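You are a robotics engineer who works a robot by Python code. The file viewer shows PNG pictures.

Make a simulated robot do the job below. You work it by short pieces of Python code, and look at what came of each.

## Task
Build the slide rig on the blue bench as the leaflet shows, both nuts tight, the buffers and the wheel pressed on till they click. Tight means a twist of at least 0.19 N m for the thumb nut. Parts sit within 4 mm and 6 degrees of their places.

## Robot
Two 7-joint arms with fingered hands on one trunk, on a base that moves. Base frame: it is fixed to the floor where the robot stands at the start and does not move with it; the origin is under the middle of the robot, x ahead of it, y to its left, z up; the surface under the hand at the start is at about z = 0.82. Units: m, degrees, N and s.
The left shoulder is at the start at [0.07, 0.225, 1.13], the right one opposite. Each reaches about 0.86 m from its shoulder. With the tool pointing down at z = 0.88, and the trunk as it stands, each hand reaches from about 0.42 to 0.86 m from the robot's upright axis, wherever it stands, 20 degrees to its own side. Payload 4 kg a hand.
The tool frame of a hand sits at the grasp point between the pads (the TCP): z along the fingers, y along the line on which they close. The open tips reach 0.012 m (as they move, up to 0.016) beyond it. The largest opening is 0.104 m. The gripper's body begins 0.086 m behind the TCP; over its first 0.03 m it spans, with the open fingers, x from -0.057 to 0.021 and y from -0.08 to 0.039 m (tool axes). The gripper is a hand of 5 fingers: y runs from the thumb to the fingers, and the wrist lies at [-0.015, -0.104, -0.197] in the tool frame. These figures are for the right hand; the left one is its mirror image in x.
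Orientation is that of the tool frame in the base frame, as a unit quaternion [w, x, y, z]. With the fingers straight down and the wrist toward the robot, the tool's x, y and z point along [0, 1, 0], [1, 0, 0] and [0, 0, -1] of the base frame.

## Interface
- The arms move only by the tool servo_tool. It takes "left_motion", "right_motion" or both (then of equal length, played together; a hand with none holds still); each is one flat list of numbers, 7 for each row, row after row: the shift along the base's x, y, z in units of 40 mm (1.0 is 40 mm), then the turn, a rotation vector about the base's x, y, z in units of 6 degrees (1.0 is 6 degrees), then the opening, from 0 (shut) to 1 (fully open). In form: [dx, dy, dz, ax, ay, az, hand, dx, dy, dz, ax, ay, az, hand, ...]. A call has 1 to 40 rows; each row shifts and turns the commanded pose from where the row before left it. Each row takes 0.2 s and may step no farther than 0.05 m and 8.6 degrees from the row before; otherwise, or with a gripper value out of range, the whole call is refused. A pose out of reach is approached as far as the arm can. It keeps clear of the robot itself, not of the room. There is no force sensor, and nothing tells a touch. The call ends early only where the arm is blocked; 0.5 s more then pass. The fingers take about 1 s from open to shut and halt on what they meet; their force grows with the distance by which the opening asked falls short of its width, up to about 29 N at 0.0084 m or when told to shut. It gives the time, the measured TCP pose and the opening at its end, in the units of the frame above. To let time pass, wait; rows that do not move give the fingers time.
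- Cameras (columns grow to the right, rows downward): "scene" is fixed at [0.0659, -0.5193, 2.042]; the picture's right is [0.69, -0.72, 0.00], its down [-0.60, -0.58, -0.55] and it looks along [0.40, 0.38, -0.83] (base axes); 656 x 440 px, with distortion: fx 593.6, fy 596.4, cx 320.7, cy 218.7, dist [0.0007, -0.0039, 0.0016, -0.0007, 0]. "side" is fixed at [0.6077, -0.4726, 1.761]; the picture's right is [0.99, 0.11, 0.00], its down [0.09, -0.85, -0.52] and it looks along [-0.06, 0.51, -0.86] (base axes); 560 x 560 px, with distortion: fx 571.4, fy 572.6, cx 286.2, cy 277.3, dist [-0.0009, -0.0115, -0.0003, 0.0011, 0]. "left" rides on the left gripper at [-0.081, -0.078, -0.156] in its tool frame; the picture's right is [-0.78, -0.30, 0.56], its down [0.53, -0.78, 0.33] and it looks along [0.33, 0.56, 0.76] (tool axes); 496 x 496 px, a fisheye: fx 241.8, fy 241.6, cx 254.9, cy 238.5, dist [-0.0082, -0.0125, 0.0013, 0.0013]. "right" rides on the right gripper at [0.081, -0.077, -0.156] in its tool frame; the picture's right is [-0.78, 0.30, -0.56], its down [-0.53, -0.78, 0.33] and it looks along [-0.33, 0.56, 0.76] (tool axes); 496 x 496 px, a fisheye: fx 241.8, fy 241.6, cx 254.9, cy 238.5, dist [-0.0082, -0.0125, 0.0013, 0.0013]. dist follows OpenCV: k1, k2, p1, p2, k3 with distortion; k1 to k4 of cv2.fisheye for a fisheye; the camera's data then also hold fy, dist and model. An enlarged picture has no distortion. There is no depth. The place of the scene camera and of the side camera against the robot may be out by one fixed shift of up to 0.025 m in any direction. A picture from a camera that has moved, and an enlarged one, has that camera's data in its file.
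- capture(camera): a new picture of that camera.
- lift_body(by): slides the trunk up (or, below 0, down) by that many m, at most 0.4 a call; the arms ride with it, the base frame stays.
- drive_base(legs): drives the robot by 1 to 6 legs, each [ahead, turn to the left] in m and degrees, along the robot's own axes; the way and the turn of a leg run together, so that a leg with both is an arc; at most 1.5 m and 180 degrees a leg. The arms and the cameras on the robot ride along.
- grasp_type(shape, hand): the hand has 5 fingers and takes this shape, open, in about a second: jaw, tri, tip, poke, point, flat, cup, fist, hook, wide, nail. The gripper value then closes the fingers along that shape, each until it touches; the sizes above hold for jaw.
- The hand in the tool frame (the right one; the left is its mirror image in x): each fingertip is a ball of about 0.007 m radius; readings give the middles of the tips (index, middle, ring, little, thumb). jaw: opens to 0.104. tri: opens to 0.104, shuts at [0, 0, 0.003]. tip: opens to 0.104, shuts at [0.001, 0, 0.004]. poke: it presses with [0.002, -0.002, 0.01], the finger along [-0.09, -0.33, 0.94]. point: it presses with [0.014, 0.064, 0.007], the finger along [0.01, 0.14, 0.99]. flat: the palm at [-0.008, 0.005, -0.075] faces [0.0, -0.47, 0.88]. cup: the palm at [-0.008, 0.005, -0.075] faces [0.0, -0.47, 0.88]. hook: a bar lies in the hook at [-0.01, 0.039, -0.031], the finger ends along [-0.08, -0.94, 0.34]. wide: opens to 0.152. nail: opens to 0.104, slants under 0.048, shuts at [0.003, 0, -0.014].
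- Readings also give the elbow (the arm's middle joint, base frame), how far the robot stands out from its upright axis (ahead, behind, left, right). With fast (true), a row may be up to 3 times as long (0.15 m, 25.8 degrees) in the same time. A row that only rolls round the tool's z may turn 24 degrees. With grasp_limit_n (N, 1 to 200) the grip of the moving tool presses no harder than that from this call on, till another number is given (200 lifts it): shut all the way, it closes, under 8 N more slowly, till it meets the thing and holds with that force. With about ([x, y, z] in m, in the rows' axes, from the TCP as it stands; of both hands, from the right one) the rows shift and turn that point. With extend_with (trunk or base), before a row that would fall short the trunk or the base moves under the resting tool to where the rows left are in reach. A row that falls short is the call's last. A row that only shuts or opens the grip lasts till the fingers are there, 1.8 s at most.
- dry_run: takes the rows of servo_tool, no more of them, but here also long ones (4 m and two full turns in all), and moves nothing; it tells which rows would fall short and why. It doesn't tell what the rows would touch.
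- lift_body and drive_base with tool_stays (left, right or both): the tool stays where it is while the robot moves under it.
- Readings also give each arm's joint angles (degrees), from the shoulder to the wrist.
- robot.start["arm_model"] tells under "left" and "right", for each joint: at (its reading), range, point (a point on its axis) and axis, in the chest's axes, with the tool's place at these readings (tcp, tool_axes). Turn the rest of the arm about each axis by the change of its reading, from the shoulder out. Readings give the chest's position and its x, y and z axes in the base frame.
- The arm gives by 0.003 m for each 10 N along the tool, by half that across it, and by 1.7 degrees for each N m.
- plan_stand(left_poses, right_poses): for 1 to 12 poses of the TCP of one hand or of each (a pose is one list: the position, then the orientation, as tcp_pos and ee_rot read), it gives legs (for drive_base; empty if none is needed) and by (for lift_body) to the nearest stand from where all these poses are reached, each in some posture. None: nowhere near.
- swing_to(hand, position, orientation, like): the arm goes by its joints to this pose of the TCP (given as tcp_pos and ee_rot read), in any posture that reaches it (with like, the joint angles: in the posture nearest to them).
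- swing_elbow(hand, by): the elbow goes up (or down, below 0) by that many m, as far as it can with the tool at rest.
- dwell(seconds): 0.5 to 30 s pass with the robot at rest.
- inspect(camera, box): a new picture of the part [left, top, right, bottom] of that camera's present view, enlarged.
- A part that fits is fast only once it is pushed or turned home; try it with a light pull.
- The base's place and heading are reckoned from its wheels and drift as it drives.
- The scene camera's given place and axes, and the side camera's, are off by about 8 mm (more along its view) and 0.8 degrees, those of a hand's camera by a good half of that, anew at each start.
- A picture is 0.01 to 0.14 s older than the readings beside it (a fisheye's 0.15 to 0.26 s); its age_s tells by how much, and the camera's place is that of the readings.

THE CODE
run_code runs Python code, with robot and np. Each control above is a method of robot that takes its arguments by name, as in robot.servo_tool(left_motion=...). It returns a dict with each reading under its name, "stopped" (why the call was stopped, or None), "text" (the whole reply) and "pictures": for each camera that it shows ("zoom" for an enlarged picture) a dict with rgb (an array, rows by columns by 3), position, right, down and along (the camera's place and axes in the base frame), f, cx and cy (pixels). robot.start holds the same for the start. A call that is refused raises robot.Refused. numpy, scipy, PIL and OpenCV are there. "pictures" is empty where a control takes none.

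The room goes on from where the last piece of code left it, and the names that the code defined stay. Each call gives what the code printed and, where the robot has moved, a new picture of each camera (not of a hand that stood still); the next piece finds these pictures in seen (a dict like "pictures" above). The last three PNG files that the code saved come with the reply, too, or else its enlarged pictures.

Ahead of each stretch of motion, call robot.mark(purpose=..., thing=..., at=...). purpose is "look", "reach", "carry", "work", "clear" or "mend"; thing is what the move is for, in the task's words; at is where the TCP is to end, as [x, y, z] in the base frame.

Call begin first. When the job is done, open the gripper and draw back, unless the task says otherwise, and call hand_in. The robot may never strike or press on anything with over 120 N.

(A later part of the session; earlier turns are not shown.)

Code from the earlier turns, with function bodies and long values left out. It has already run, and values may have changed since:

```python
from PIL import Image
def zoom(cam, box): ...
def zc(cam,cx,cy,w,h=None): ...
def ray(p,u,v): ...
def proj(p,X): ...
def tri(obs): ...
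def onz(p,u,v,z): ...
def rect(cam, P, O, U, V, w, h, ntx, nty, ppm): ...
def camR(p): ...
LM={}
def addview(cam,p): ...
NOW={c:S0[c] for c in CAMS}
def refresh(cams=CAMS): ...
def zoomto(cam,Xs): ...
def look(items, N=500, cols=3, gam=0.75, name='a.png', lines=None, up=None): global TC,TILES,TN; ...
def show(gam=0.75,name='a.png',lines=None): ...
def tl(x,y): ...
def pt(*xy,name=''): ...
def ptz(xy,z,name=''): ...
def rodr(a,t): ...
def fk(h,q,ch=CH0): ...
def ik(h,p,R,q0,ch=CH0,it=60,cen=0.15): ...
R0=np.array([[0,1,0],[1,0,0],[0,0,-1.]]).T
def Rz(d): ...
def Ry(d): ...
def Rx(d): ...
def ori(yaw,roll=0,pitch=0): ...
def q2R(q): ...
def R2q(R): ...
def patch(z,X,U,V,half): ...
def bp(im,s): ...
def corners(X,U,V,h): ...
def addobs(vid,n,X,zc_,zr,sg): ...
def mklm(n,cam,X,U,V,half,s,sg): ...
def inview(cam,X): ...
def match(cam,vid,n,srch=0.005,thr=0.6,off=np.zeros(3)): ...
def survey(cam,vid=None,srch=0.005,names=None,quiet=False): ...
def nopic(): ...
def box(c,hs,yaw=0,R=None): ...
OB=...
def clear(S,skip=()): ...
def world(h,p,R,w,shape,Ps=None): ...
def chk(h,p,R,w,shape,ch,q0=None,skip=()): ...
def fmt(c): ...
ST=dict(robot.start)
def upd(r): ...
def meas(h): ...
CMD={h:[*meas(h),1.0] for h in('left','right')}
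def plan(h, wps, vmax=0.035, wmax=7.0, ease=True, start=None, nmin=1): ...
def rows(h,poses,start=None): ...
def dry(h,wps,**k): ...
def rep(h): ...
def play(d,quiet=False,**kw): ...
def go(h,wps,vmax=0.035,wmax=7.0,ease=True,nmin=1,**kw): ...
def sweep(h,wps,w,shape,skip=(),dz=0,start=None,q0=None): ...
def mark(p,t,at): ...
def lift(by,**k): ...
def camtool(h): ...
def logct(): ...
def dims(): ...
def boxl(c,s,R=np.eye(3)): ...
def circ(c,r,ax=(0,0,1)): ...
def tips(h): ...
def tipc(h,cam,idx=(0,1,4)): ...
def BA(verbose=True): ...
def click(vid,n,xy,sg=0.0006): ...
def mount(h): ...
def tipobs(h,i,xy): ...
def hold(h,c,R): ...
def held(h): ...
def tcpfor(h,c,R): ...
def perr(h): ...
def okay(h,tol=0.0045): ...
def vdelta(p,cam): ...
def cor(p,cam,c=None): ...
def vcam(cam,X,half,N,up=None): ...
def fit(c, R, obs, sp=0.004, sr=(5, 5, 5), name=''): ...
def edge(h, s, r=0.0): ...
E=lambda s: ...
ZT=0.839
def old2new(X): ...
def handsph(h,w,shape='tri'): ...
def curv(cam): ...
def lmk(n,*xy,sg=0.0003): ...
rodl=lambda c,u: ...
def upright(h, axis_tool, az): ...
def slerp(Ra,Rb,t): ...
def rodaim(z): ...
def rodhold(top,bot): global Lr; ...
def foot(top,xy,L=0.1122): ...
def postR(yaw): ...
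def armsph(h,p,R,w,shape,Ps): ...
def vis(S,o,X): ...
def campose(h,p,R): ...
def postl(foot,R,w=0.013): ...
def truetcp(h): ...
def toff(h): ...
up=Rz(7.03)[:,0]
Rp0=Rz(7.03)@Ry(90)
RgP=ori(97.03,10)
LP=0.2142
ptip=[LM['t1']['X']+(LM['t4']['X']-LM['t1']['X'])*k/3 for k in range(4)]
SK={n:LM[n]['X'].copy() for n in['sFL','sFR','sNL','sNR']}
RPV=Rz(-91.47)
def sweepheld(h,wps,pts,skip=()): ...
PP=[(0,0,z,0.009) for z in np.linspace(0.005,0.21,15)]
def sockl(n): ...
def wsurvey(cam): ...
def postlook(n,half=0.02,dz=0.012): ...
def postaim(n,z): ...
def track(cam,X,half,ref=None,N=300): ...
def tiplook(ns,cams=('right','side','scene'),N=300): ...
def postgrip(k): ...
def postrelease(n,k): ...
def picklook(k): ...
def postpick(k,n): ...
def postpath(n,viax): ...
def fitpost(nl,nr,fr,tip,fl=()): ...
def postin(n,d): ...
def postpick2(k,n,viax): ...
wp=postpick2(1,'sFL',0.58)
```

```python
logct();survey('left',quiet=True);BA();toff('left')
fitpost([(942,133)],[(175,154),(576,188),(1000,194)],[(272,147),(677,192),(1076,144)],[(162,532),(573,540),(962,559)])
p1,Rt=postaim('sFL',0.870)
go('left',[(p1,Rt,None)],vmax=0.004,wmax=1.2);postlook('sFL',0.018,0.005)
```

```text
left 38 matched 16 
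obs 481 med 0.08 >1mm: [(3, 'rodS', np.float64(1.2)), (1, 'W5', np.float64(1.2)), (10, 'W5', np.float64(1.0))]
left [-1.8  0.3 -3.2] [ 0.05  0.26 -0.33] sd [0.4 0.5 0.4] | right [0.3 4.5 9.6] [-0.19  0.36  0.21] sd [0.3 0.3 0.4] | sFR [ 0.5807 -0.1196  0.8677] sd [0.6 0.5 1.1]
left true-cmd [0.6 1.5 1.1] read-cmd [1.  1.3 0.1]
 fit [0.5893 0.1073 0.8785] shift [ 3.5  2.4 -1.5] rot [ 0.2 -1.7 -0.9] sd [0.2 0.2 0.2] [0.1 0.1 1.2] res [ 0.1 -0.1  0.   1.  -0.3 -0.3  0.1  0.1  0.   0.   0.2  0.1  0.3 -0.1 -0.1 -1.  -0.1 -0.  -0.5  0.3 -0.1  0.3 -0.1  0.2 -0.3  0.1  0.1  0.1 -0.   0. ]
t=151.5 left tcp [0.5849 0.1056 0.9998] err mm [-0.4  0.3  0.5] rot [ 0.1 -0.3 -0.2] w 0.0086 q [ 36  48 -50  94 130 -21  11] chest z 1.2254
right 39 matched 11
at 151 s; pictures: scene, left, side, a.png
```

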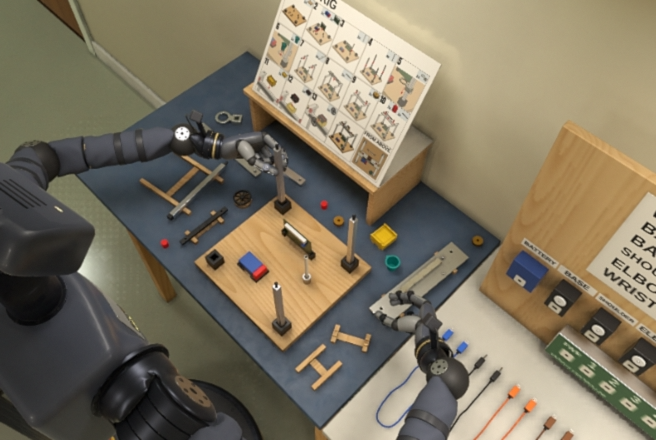

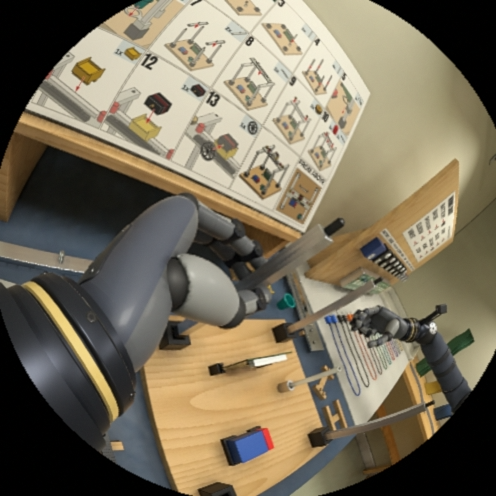

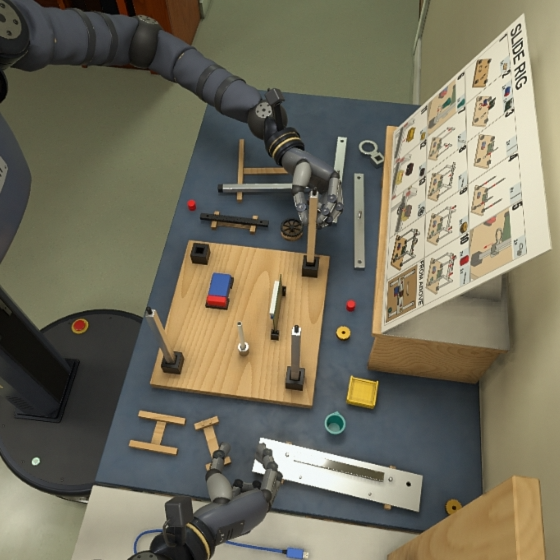

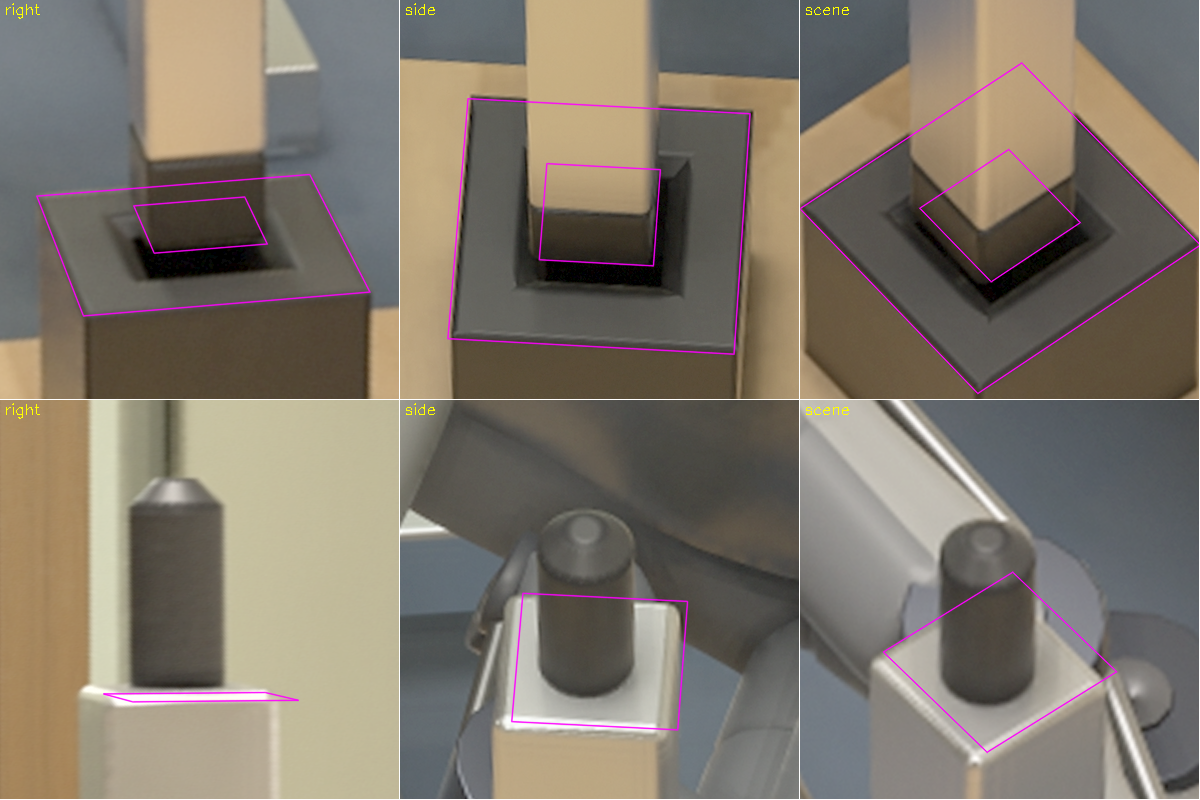

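```python
postin('sFL',(0.0004,0.0))
```

```text
t=152.7 left tcp [0.5833 0.1051 0.9853] err mm [-2.4 -0.2 -1. ] rot [ 0.1 -0.3 -0.2] w 0.0086 q [ 34  47 -48  92 130 -22   8] chest z 1.2254
t=154.1 left tcp [0.5847 0.105  0.9696] err mm [-1.  -0.3  3.3] rot [-0.2 -0.5 -0.2] w 0.0086 q [ 32  44 -46  89 130 -23   4] chest z 1.2251
right 40 matched 11
at 154 s; pictures: scene, left, side, a.png
```

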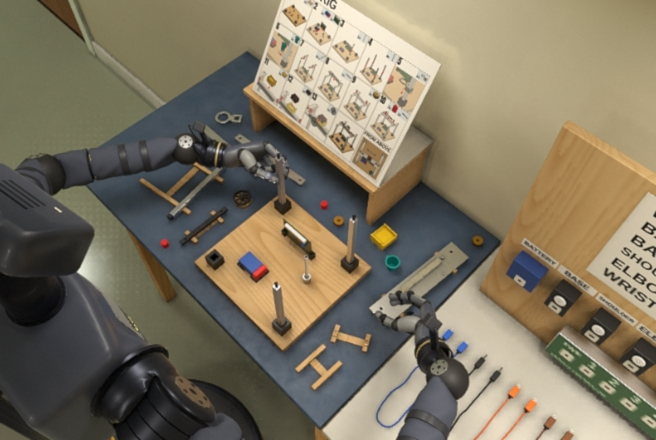

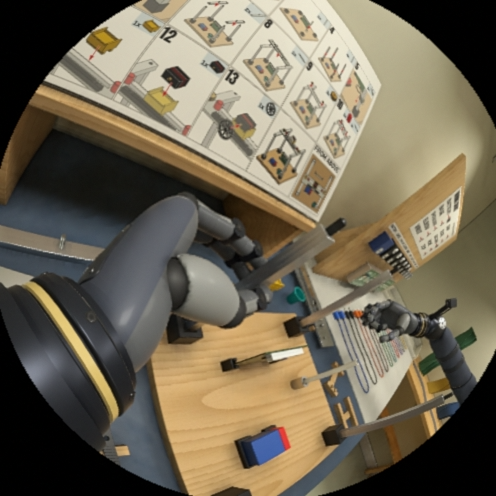

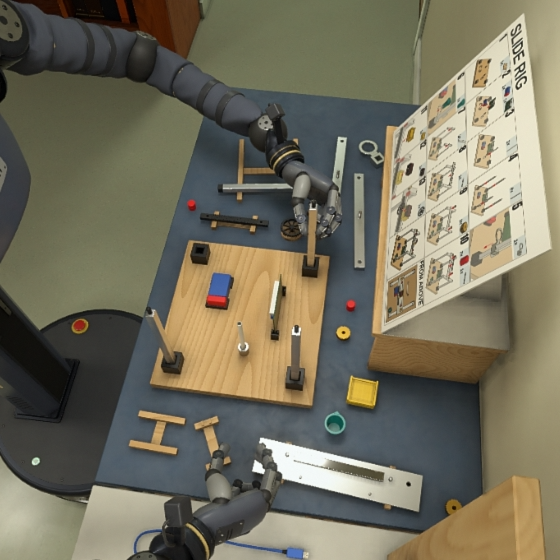

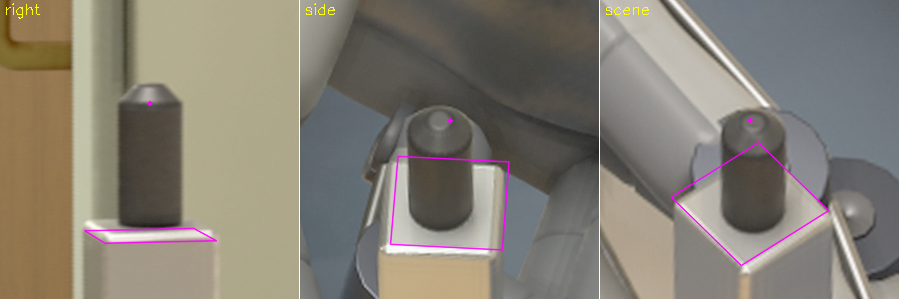

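```python
wp=postrelease('sFL',0);wp[2]=([0.55,0.26,1.0],wp[2][1],0.3);sweep('left',wp,0.035,'tri');dry('left',wp)
go('left',wp);picklook(0)
```

```text
sweep left clear (0.0174, 'psFL', 0, 0) margin 16 err 0.0 q [  90.   35. -118.   87.   80.  -98.  147.]
10 every row is in reach
left fingertips at the last pose, as now bent (base frame): [[0.508, 0.325, 0.871], [0.491, 0.323, 0.874], [0.489, 0.291, 0.936], [0.478, 0.289, 0.944], [0.506, 0.275, 0.874]]
t=161.0 left tcp [0.5046 0.3028 0.8762] err mm [0.5 2.9 0.2] rot [-0.1 -0.1 -0.1] w 0.0259 q [  83   38 -107   88   73 -105  146] chest z 1.2235
at 161 s; pictures: scene, left, side, a.png
```

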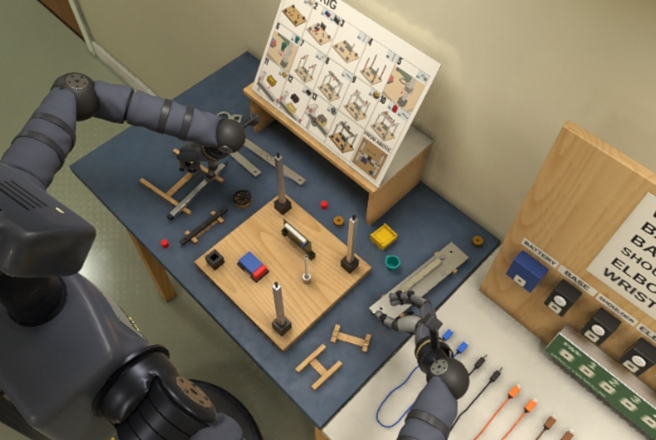

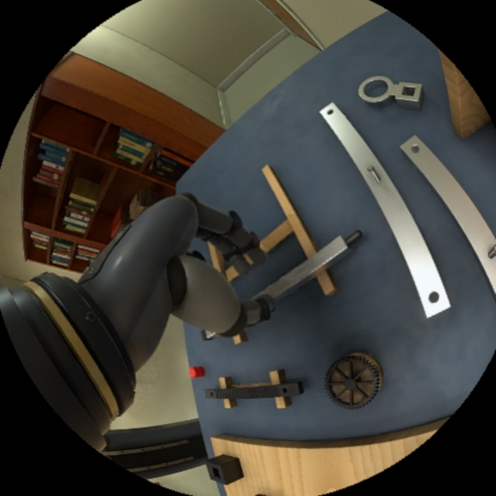

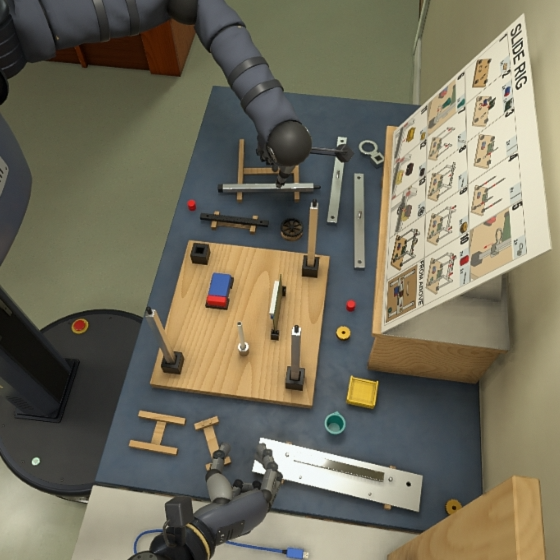

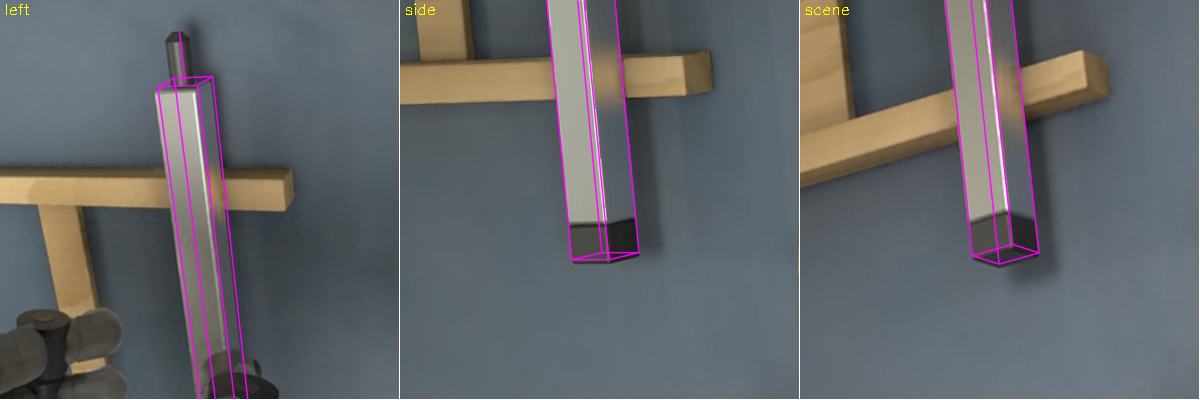

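```python
look([(c,X,h) for X,h in(([0.695,0.425,0.835],0.045),([0.539,0.203,0.836],0.033)) for c in['left','side','scene']],N=500,gam=0.55)
```

```text
at 161 s; pictures: a.png
```

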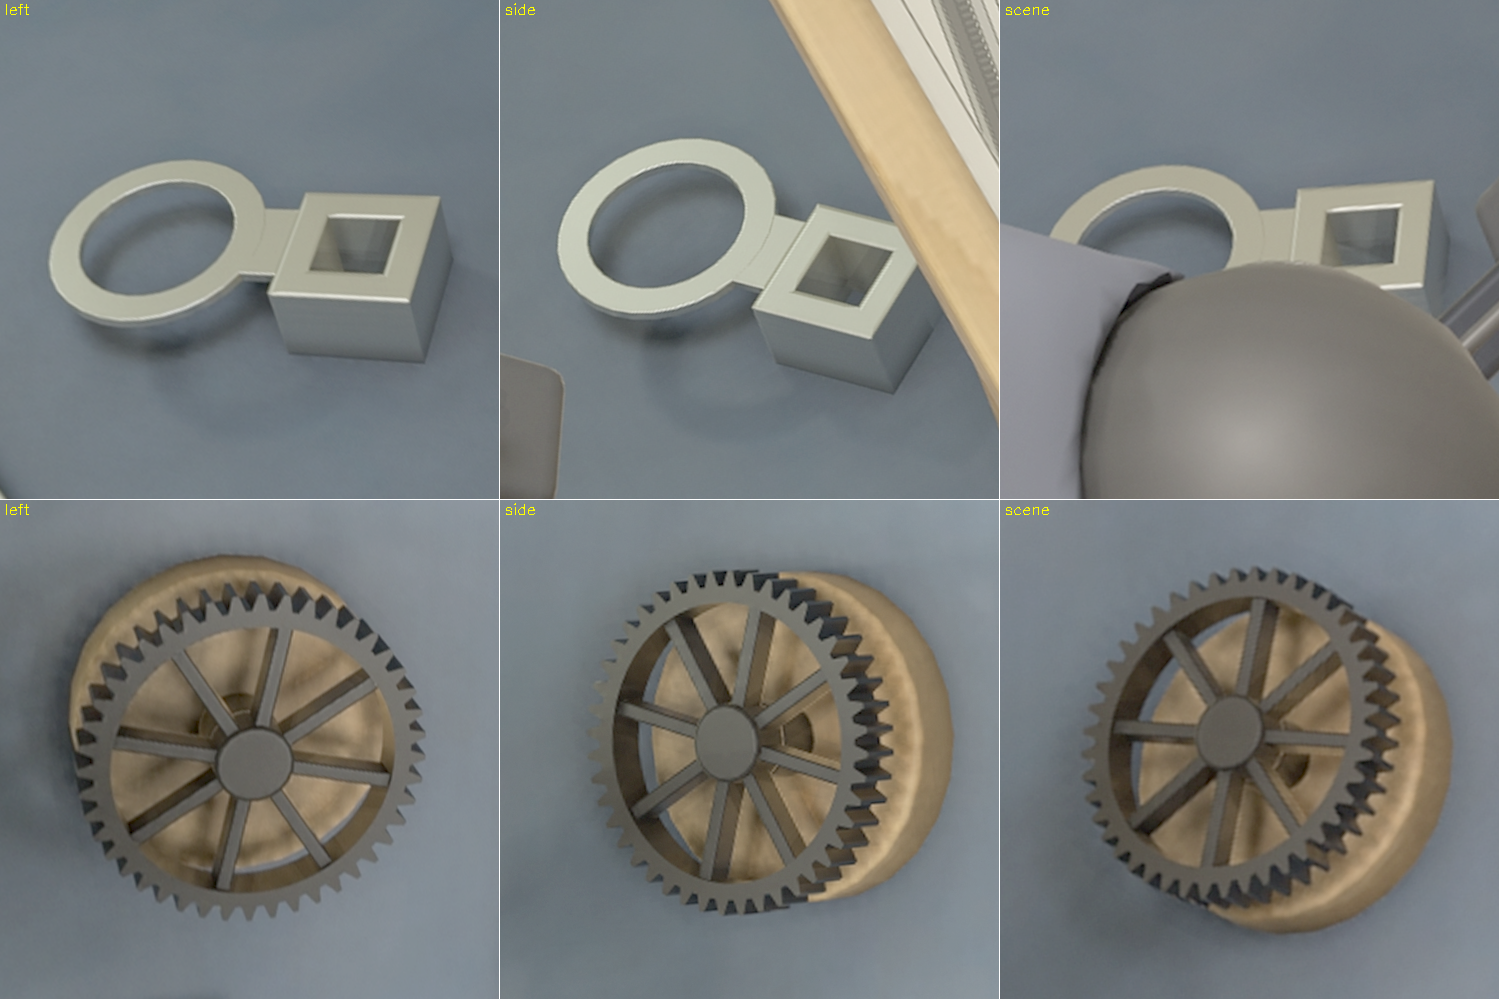

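```python
lmk('hA',(305,192),(818,204),(1297,189));lmk('hB',(440,196),(1434,180));lmk('hC',(268,293),(752,308));lmk('hD',(410,302),(874,338));lmk('hDb',(424,362),(894,393));lmk('hR',(157,238),(666,226));lmk('whub',(254,763),(727,742),(1229,732));lmk('hiA',(329,213),(829,232),(1326,208));lmk('hiD',(387,276),(860,307))
BA()
for n in['hA','hB','hC','hD','hDb','hR','whub','hiA','hiD']: print(n,LM[n]['X'])
hc=np.mean([LM[n]['X'] for n in['hA','hB','hC','hD']],0);print(hc,np.linalg.norm(LM['hA']['X']-LM['hB']['X']),np.linalg.norm(LM['hiA']['X']-LM['hiD']['X'])/2**.5,np.linalg.norm(LM['hR']['X']-hc),np.degrees(np.arctan2(*(LM['hR']['X']-hc)[[1,0]])),np.degrees(np.arctan2(*(LM['hA']['X']+LM['hC']['X']-LM['hB']['X']-LM['hD']['X'])[[1,0]])))
for xy in[(50,262),(186,160),(80,258),(185,180)]: print(np.linalg.norm(onz(*tl(*xy),hc[2])-LM['hR']['X']))
for xy in[(425,758),(250,921),(728,915),(733,571)]: print('wheel r',np.linalg.norm(onz(*tl(*xy),LM['whub']['X'][2]-0.001)-LM['whub']['X']))
wp=postpick2(0,'sNL',0.40);nopic()
```

```text
obs 524 med 0.08 >1mm: [(3, 'rodS', np.float64(1.2)), (1, 'W5', np.float64(1.2))]
left [-1.6  0.2 -3.3] [ 0.04  0.25 -0.32] sd [0.4 0.5 0.4] | right [0.3 4.5 9.6] [-0.19  0.35  0.22] sd [0.3 0.3 0.4] | sFR [ 0.5806 -0.1195  0.8677] sd [0.6 0.5 1.1]
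hA [0.7096 0.4262 0.8369]
hB [0.7246 0.4055 0.8379]
hC [0.6898 0.4102 0.8373]
hD [0.706  0.3919 0.8355]
hDb [0.7056 0.3914 0.8207]
hR [0.6839 0.4381 0.8368]
whub [0.54   0.203  0.8413]
hiA [0.7087 0.4176 0.8379]
hiD [0.7065 0.3984 0.837 ]
[0.7075 0.4084 0.8369] 0.02553506189382083 0.013654336502038681 0.0379584998185904 128.47466322608037 128.58676054537423
0.020929050872474344
0.022033854981219656
0.015080114592113544
0.016377481039058554
wheel r 0.022994932881892655
wheel r 0.024434243450010194
wheel r 0.022703591220197578
wheel r 0.022721540306832308
t=163.9 left tcp [0.5038 0.3007 0.8416] err mm [-0.3  0.8  0.6] rot [-0.2 -0.2 -0.1] w 0.0109 q [  79   37 -107   85   71 -102  146] chest z 1.2235
sweep left clear (0.0536, 'shelf', 29, 0) margin 8 err 0.0 q [ -5.  73. -33. 132.  29.   6. 105.]
held clear (0.009, 'sNL', 0, 41)
10 left hand would fall short: row 8 (row 8: joint 7 at its end (1 is at the shoulder); short by 0.006 m and 2.0 degrees; another posture of the arm reaches the last pose; with extend_with the robot looks for a place from which the rows are in reach)
left fingertips at the last pose, as now bent (base frame): [[0.383, 0.108, 0.977], [0.382, 0.112, 0.959], [0.367, 0.177, 0.955], [0.367, 0.185, 0.945], [0.359, 0.112, 0.968]]
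at 164 s; pictures: scene, left, side, n.png
```

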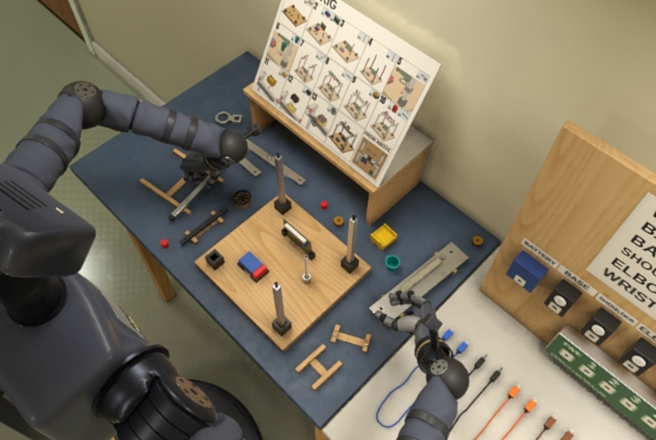

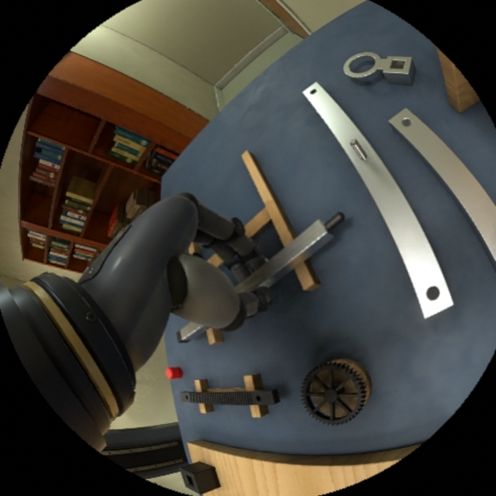

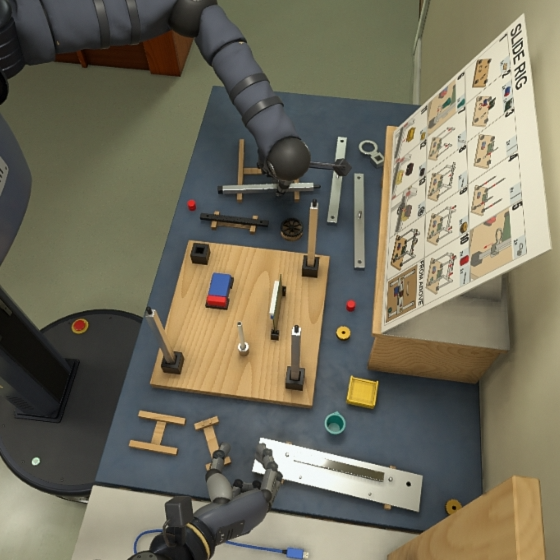

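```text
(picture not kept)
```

```python
def dryf(h,wps,vmax=0.03,wmax=6.5,short=True):
    ps=plan(h,wps,vmax,wmax)
    while len(ps)>40: vmax*=1.15;wmax*=1.15;ps=plan(h,wps,vmax,wmax)
    r=robot.dry_run(**{h+'_motion':rows(h,ps)});t=r['text'].split('\n')[0];print(len(ps),t[:260]);return 'every row' in t
p1,Rt=wp[-1][:2];pg=CMD['left'][0].copy();R0_=CMD['left'][1]
cands=[wp]
for (xm,ym,xv,yv,zv) in[(0.52,0.24,0.49,0.15,1.04),(0.50,0.22,0.46,0.12,1.03),(0.52,0.27,0.50,0.20,1.03),(0.46,0.2,0.40,0.11,1.03)]:
    cands.append([(pg+[0,0,0.03],None,None),(pg+[0.0,-0.005,0.08],slerp(R0_,Rt,0.1),None),([xm,ym,1.0],slerp(R0_,Rt,0.58),None),([xv,yv,zv],Rt,None),(p1+[0.005,0,0.012],Rt,None),(p1,Rt,None)])
for w in cands: dryf('left',w+[(p1-[0,0,0.043],None,None)]);sweepheld('left',w,PP,skip=['bench'])
nopic()
```

```text
25 left hand would fall short: row 19 (row 19: joint 7 at its end (1 is at the shoulder); short by 0.008 m and 3.0 degrees; another posture of the arm reaches the last pose; with extend_with the robot looks for a place from which the rows are in reach)
held clear (0.009, 'sNL', 0, 41)
28 every row is in reach
held clear (0.009, 'sNL', 0, 49)
27 every row is in reach
held clear (0.009, 'sNL', 0, 45)
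29 every row is in reach
held clear (0.009, 'sNL', 0, 52)
25 every row is in reach
held clear (0.009, 'sNL', 0, 39)
at 164 s; pictures: scene, side, n.png
```

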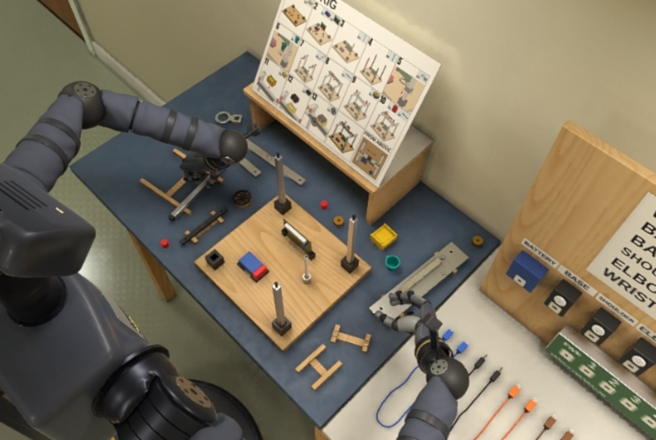

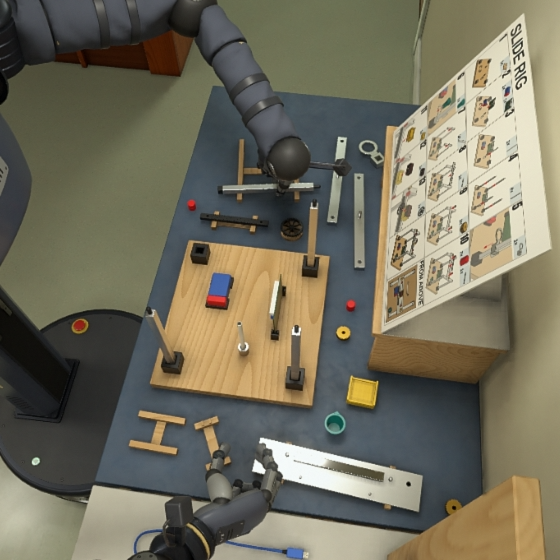

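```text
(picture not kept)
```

```python
wp=cands[2];sweep('left',wp,0.012,'tri',skip=['bench'])
go('left',wp,vmax=0.03,wmax=6.5);postlook('sNL',0.022,0.012)
```

```text
sweep left clear (0.0534, 'shelf', 29, 0) margin 12 err 0.0 q [ 17.  78. -58. 132.  65.  13.  71.]
t=169.3 left tcp [0.3733 0.1157 1.0083] err mm [0.5 2.9 0.6] rot [-0.2 -0.2  0.1] w 0.0105 q [-10  70 -28 131   2   7 130] chest z 1.2322
right 42 matched 11
at 169 s; pictures: scene, left, side, a.png
```

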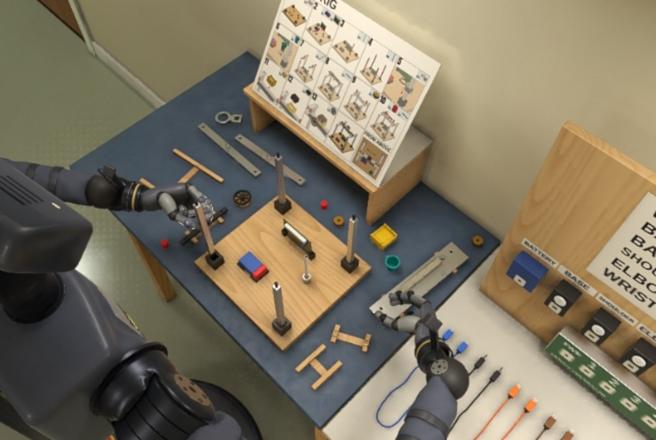

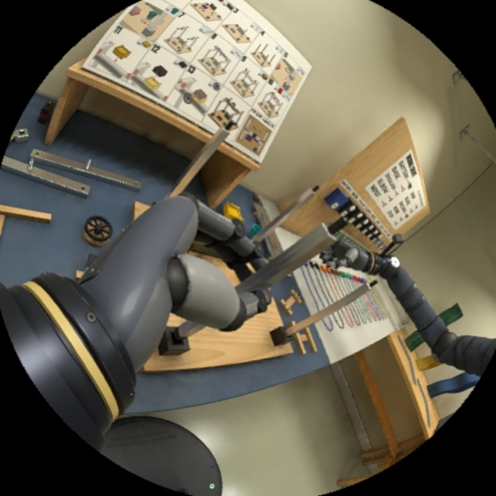

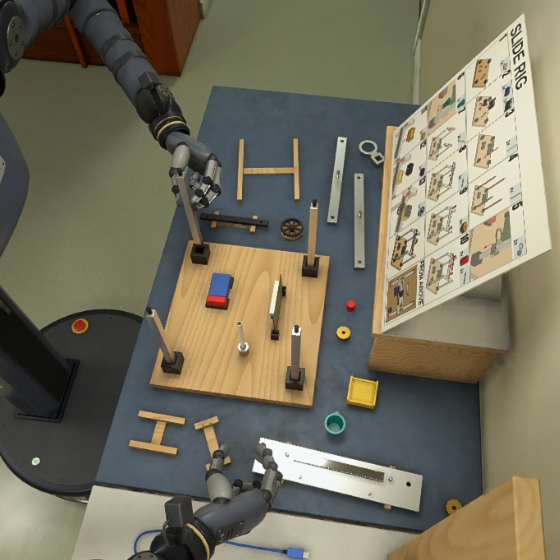

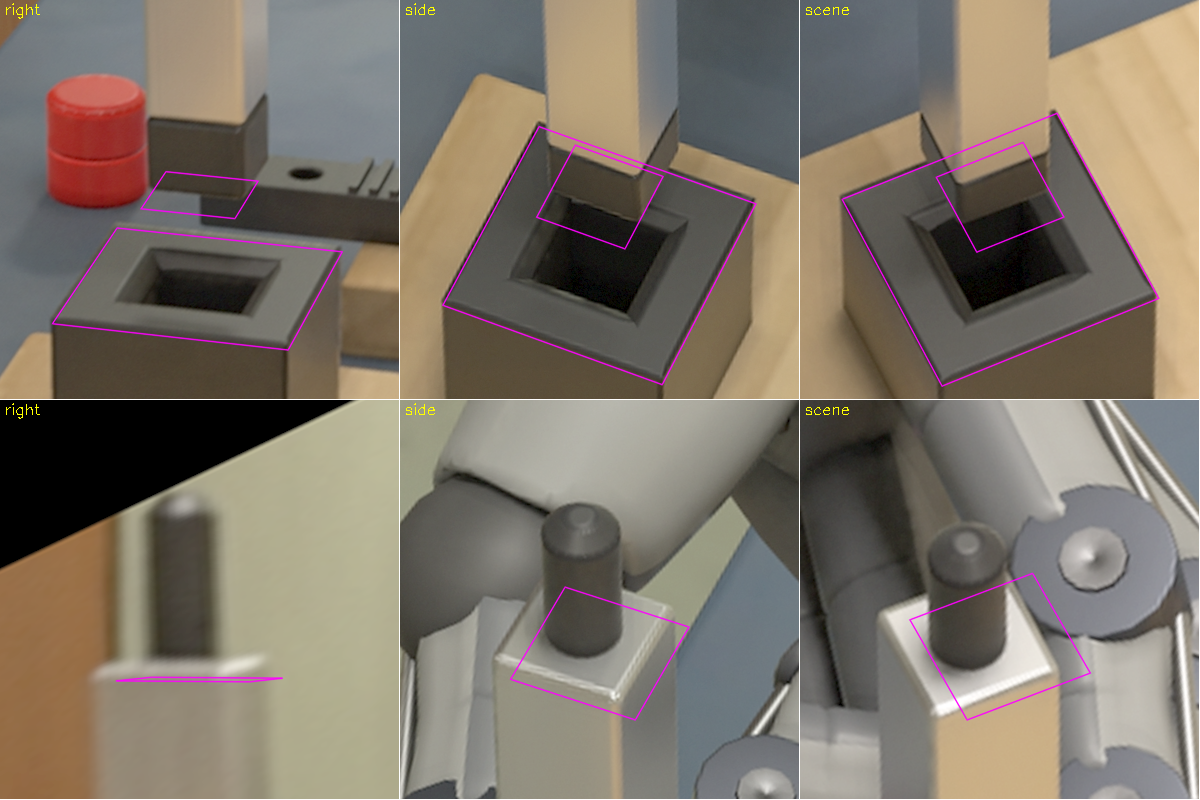

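```python
fitpost([(921,113)],[(148,119),(549,143),(961,184)],[(243,124),(639,175),(1049,151)],[(181,495),(582,519),(966,542)],[(267,93),(678,108)])
logct();survey('left',quiet=True);BA()
mo=onz(cor(NOW['left'],'left'),46,110,0.832);print(mo);MV1=vcam('left',mo,0.05,500);Image.fromarray((255*(MV1['rgb']/255.)**0.55).astype(np.uint8)).save('b.png')
p1,Rt=postaim('sNL',0.8695)
go('left',[(p1,Rt,None)],vmax=0.004,wmax=1.2);postlook('sNL',0.018,0.005)
```

```text
fit [0.3738 0.1145 0.8813] shift [0.3 4.1 1.3] rot [ 0.8 -0.7 -0.9] sd [0.1 0.2 0.2] [0.1 0.1 0.9] res [ 0.7  0.1  0.2  0.4  0.1 -0.1  0.4  0.  -0.1  0.3  0.1  0.1 -0.3 -0.3 -0.5 -0.4 -0.1  0.  -0.1  0.3  0.1 -0.4 -0.1 -0.  -0.6 -0.   0.2 -0.3 -0.1 -0.2 -0.2
  0.2  0.2  0.5 -0.1  0.1]
left 43 matched 12 
obs 547 med 0.08 >1mm: [(3, 'rodS', np.float64(1.2))]
left [-1.4  0.4 -3.2] [ 0.07  0.23 -0.32] sd [0.4 0.5 0.4] | right [0.3 4.6 9.7] [-0.17  0.37  0.2 ] sd [0.3 0.3 0.4] | sFR [ 0.5806 -0.1196  0.8678] sd [0.6 0.5 1.1]
[0.8243 0.3993 0.832 ]
t=170.5 left tcp [0.3738 0.1118 0.9964] err mm [-0.2  1.3  0.5] rot [-0.1 -0.1  0.1] w 0.0105 q [-10  67 -29 130   2   6 128] chest z 1.2322
right 44 matched 11
at 171 s; pictures: scene, left, side, b.png, a.png
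```

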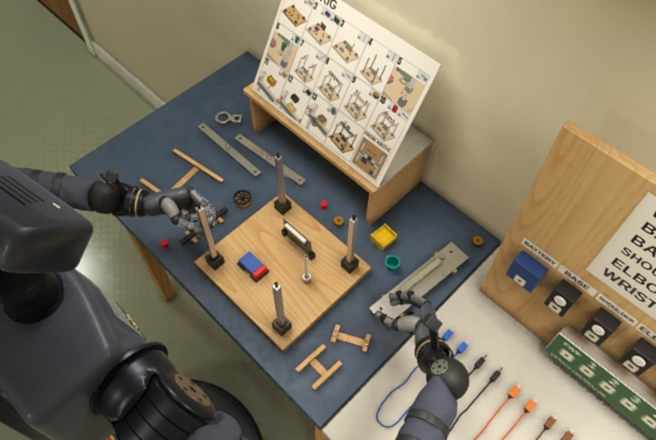

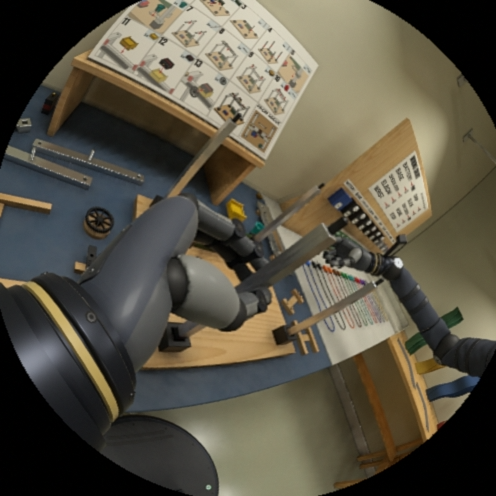

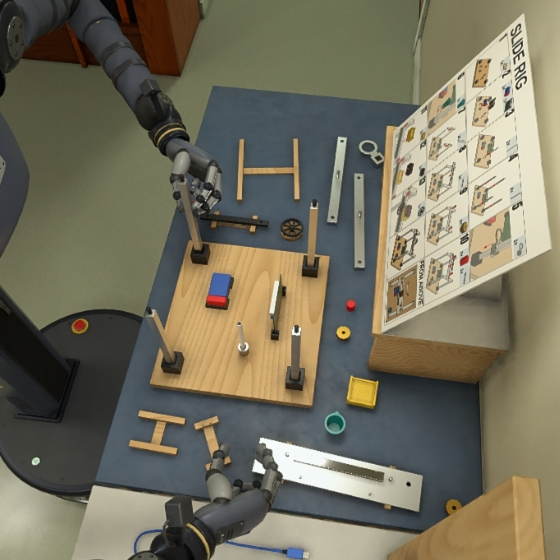

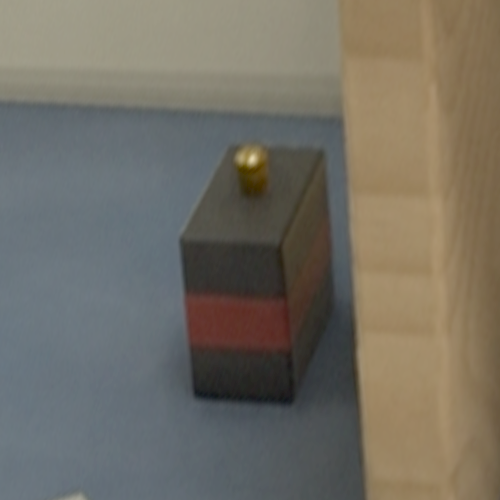

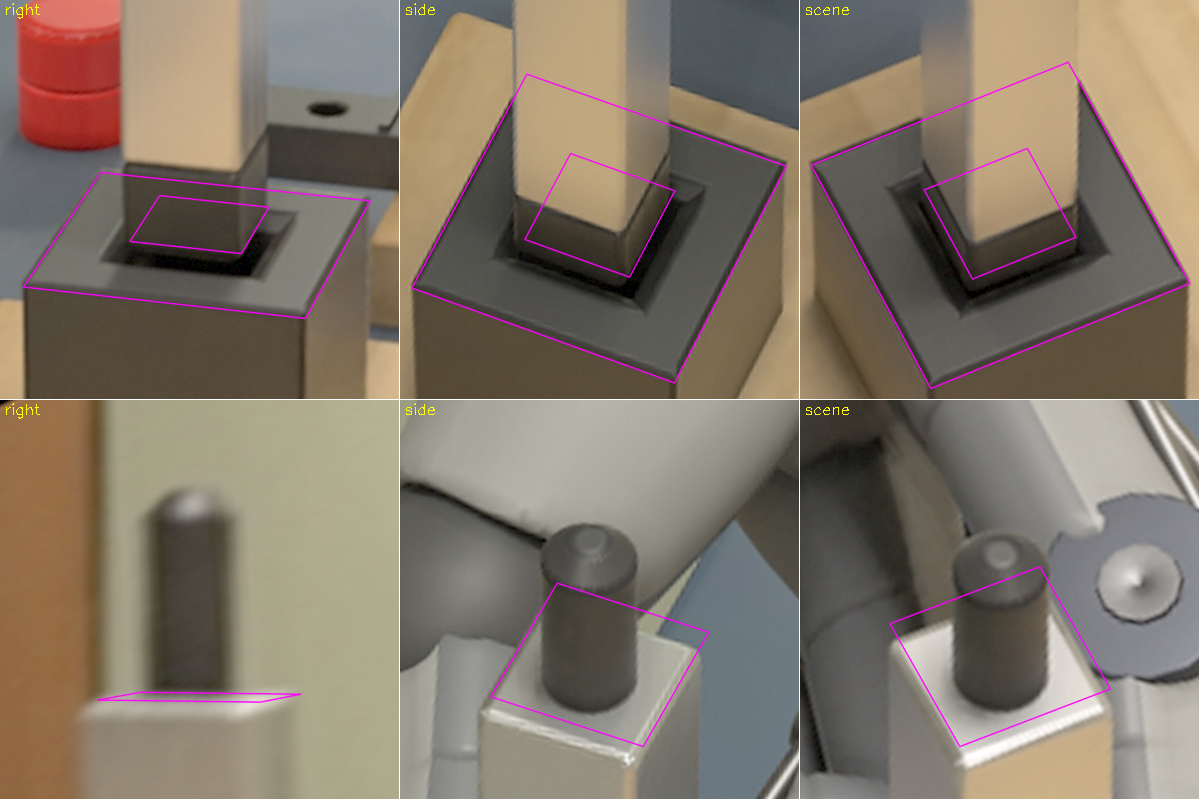

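```python
postin('sNL',(0.0003,0.0002))
```

```text
t=171.8 left tcp [0.3739 0.1116 0.9821] err mm [-0.4  0.9 -0.8] rot [-0.1 -0.1  0.1] w 0.0101 q [-10  66 -30 128   1   8 127] chest z 1.2322
t=173.0 left tcp [0.3732 0.1114 0.9657] err mm [-1.1  0.7  2.3] rot [-0.2 -0.3  0.1] w 0.0101 q [-11  64 -32 125   0  10 126] chest z 1.2323
right 45 matched 11
at 173 s; pictures: scene, left, side, a.png
```

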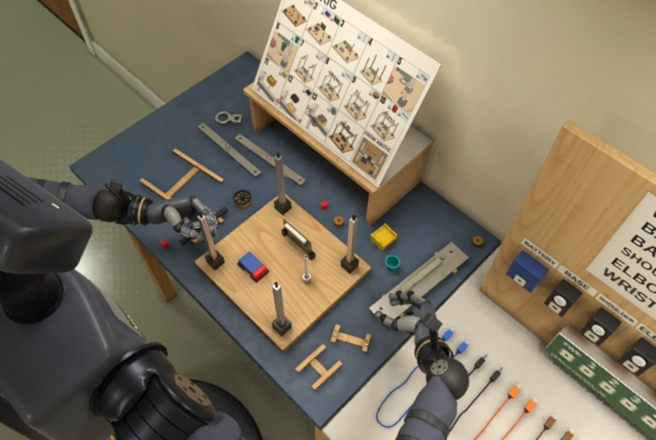

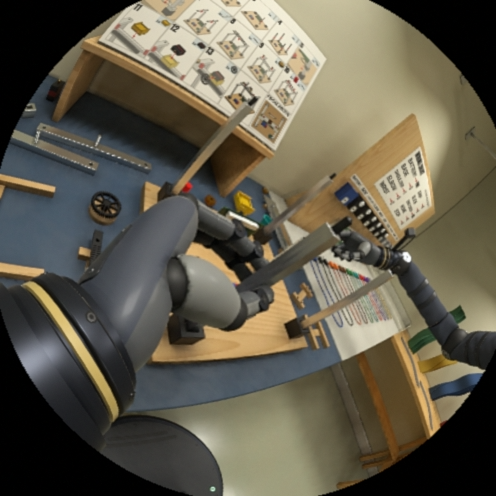

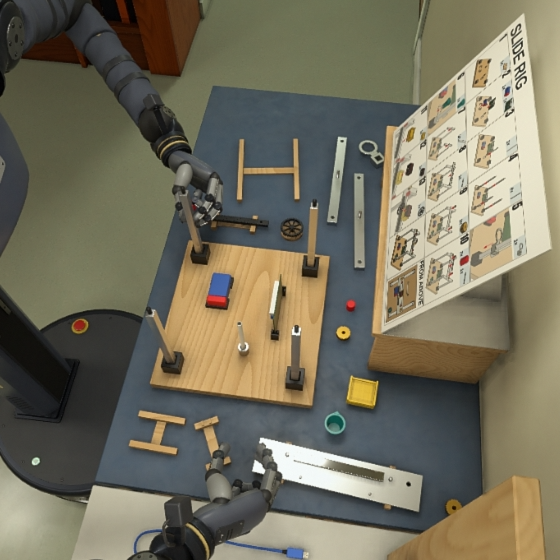

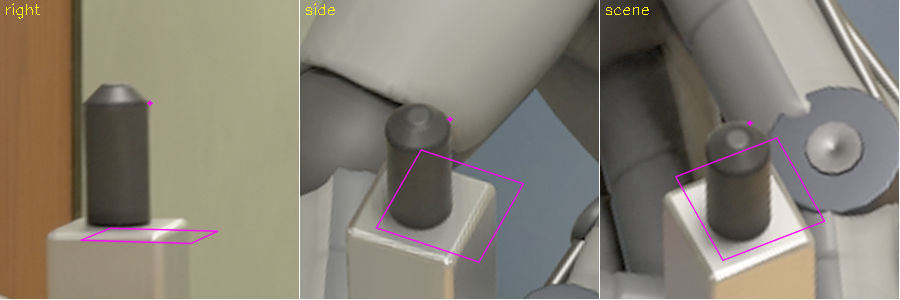

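```python
OB['psNL']=box([*SK['sNL'][:2],ZT+0.108],[0.007,0.007,0.108],-1.47)
hR=LM['hR']['X'].copy();hc=np.mean([LM[n]['X'] for n in['hA','hB','hC','hD']],0);hyaw=128.5
ch=np.array(ST['chest position'])
for dpsi in(0,-15):
    Rg=Rz(hyaw-90)@Ry(0)@rodr([1,0,0],np.radians(-5))@Rz(dpsi)@R0
    print(dpsi,'z',Rg[:,2],'pick',fmt(chk('left',hR+[0,0,0.002],Rg,0.06,'tri',ch,skip=['bench'])))
    Rt=Rz(88.53-hyaw)@Rg;pr=np.array([*SK['sNR'][:2],0])+0.038*Rz(88.53)[:,0]
    for z in(1.08,0.98,0.886):
        a=chk('left',pr+[0,0,z],Rt,0.042,'tri',ch,skip=['sNR']);print('  ',z,fmt(a),a['q'].round(),a['Ps'][3].round(2),a['Ps'][5].round(2))
    r=robot.plan_stand(left_poses=[[*map(float,pr+[0,0,z]),*R2q(Rt)] for z in(1.08,0.98,0.886)]);print(r['text'][:200])
nopic()
```

```text
0 z [ 0.0543 -0.0682 -0.9962] pick [e0 m52 c22shelf]
   1.08 [e0 m19 c30psNR] [115.   5. -99. 125.  72. -85. 122.] [0.37 0.24 1.37] [ 0.27 -0.04  1.28]
   0.98 [e0 m20 c19psNR] [  95.    4. -105.  124.   52.  -91.  125.] [0.4  0.23 1.26] [ 0.27 -0.04  1.18]
   0.886 [e0 m19 c11psNL] [  71.    7. -105.  118.   29.  -96.  115.] [0.38 0.25 1.12] [ 0.27 -0.04  1.08]
legs: []
by: 0.0
-15 z [ 0.0543 -0.0682 -0.9962] pick [e0 m55 c48shelf]
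   1.08 [e0 m16 c25psNR] [108.  11. -95. 128.  64. -82. 107.] [0.38 0.27 1.33] [ 0.27 -0.01  1.27]
   0.98 [e0 m17 c14psNR] [ 86.  11. -99. 127.  42. -89. 105.] [0.4  0.27 1.21] [ 0.27 -0.01  1.17]
   0.886 [e0 m22 c13psNR] [ 49.  14. -87. 121.  14. -93.  80.] [0.32 0.29 1.02] [ 0.27 -0.01  1.08]
legs: []
by: 0.0
at 173 s; pictures: scene, side, n.png
```

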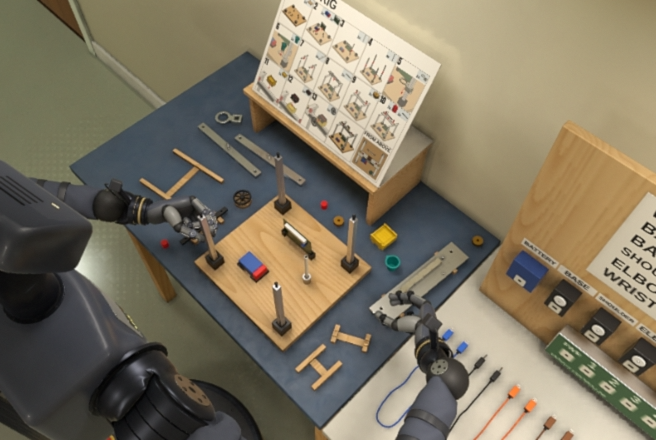

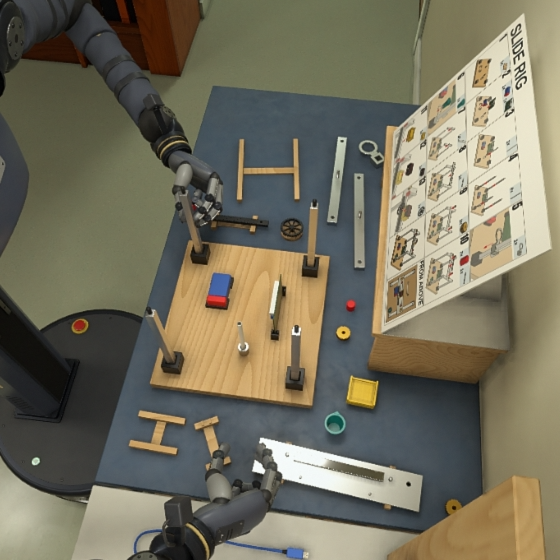

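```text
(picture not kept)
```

```python
Rg=Rz(hyaw-90)@rodr([1,0,0],np.radians(-5))@Rz(-10)@R0;pg=hR+[0,0,0.0015]
w0=postrelease('sNL',None);mark('reach','ring holder',pg);Rn=CMD['left'][1]
wp=w0+[([0.53,0.31,1.0],slerp(Rn,Rg,0.55),0.5),(pg+[-0.03,0,0.08],Rg,0.58),(pg+[0,0,0.035],Rg,0.58)]
sweep('left',wp,0.05,'tri');ok=dryf('left',wp+[(pg,Rg,0.58)],0.035,7)
if ok:
    go('left',wp);refresh();logct();print(ST['left_fingertips'])
    def holdl(c,R): return boxl(c-R[:,2]*0.008,[0.0255,0.0255,0.016],R)+boxl(c,[0.0136,0.0136,0],R)[:1]+circ(c+R[:,0]*0.038,0.021,R[:,2])+circ(c+R[:,0]*0.038,0.0155,R[:,2])
    look([(c,(hc+hR)/2,0.05) for c in['left','side','scene']],N=450,lines=holdl(hc,Rz(hyaw)))
```

```text
sweep left clear (0.0239, 'psNL', 0, 0) margin 0 err 0.1337 q [-66. 147.  12.  67.  82. -12.  91.]
19 left hand would fall short: row 16, 17, 18, 19 (row 16: joint 1, 2 at its end (1 is at the shoulder); short by 0.008 m and 0.0 degrees; another posture of the arm reaches the last pose; with extend_with the robot looks for a place from which the rows are in re
at 175 s; pictures: scene, left, side
```

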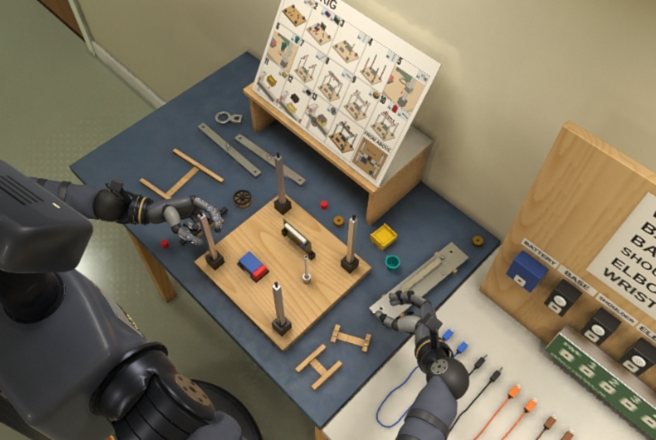

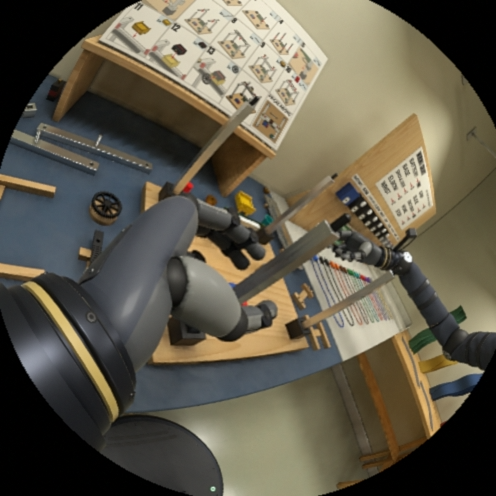

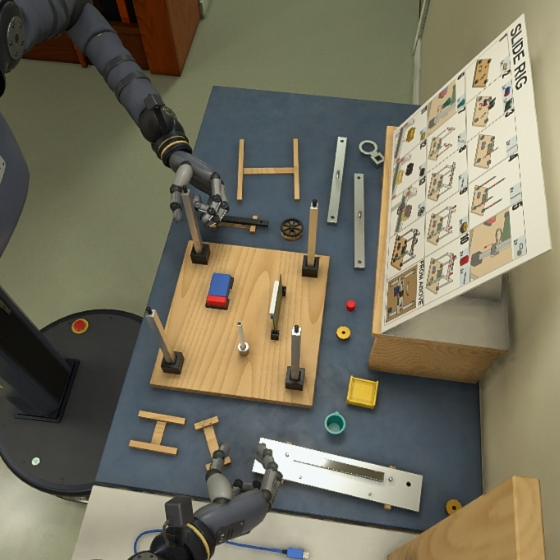

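```python
p=CMD['left'][0].copy();cands=[]
for (a,b,f1,f2) in[([0.48,0.18,0.99],[0.58,0.30,0.99],0.0,0.5),([0.47,0.18,0.99],[0.58,0.28,0.98],0.15,0.6),([0.50,0.19,0.97],[0.60,0.32,0.97],0.1,0.6)]:
    w=[(p+[0.002,0.035,0.003],None,0.33),(p+[0.02,0.055,0.008],None,0.33),(a,slerp(Rn,Rg,f1),0.4),(b,slerp(Rn,Rg,f2),0.5),(pg+[-0.03,0,0.08],Rg,0.58),(pg+[0,0,0.035],Rg,0.58)]
    cands.append(w);sweep('left',w,0.04,'tri');dryf('left',w+[(pg,Rg,0.58)],0.035,7)
nopic()
```

```text
sweep left clear (0.0199, 'psNL', 12, 0) margin 0 err 0.2836 q [ 67.  51. -81.  64.  51. -47.  59.]
20 left hand would fall short: row 10, 11, 12, 13, 14, 15, 16 (row 10: joint 3, 7 at its end (1 is at the shoulder); short by 0.008 m and 3.0 degrees; another posture of the arm reaches the last pose; with extend_with the robot looks for a place from which the ro
sweep left clear (0.0197, 'psNL', 12, 0) margin 12 err 0.0 q [ 63.  50. -74.  64.  48. -49.  57.]
19 every row is in reach
sweep left clear (0.0197, 'psNL', 12, 0) margin 0 err 0.2301 q [ 67.  50. -81.  64.  51. -47.  59.]
20 left hand would fall short: row 10, 11, 12, 13, 14, 15, 16 (row 10: joint 3, 7 at its end (1 is at the shoulder); short by 0.006 m and 2.0 degrees; another posture of the arm reaches the last pose; with extend_with the robot looks for a place from which the ro
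at 175 s; pictures: scene, side, n.png
```

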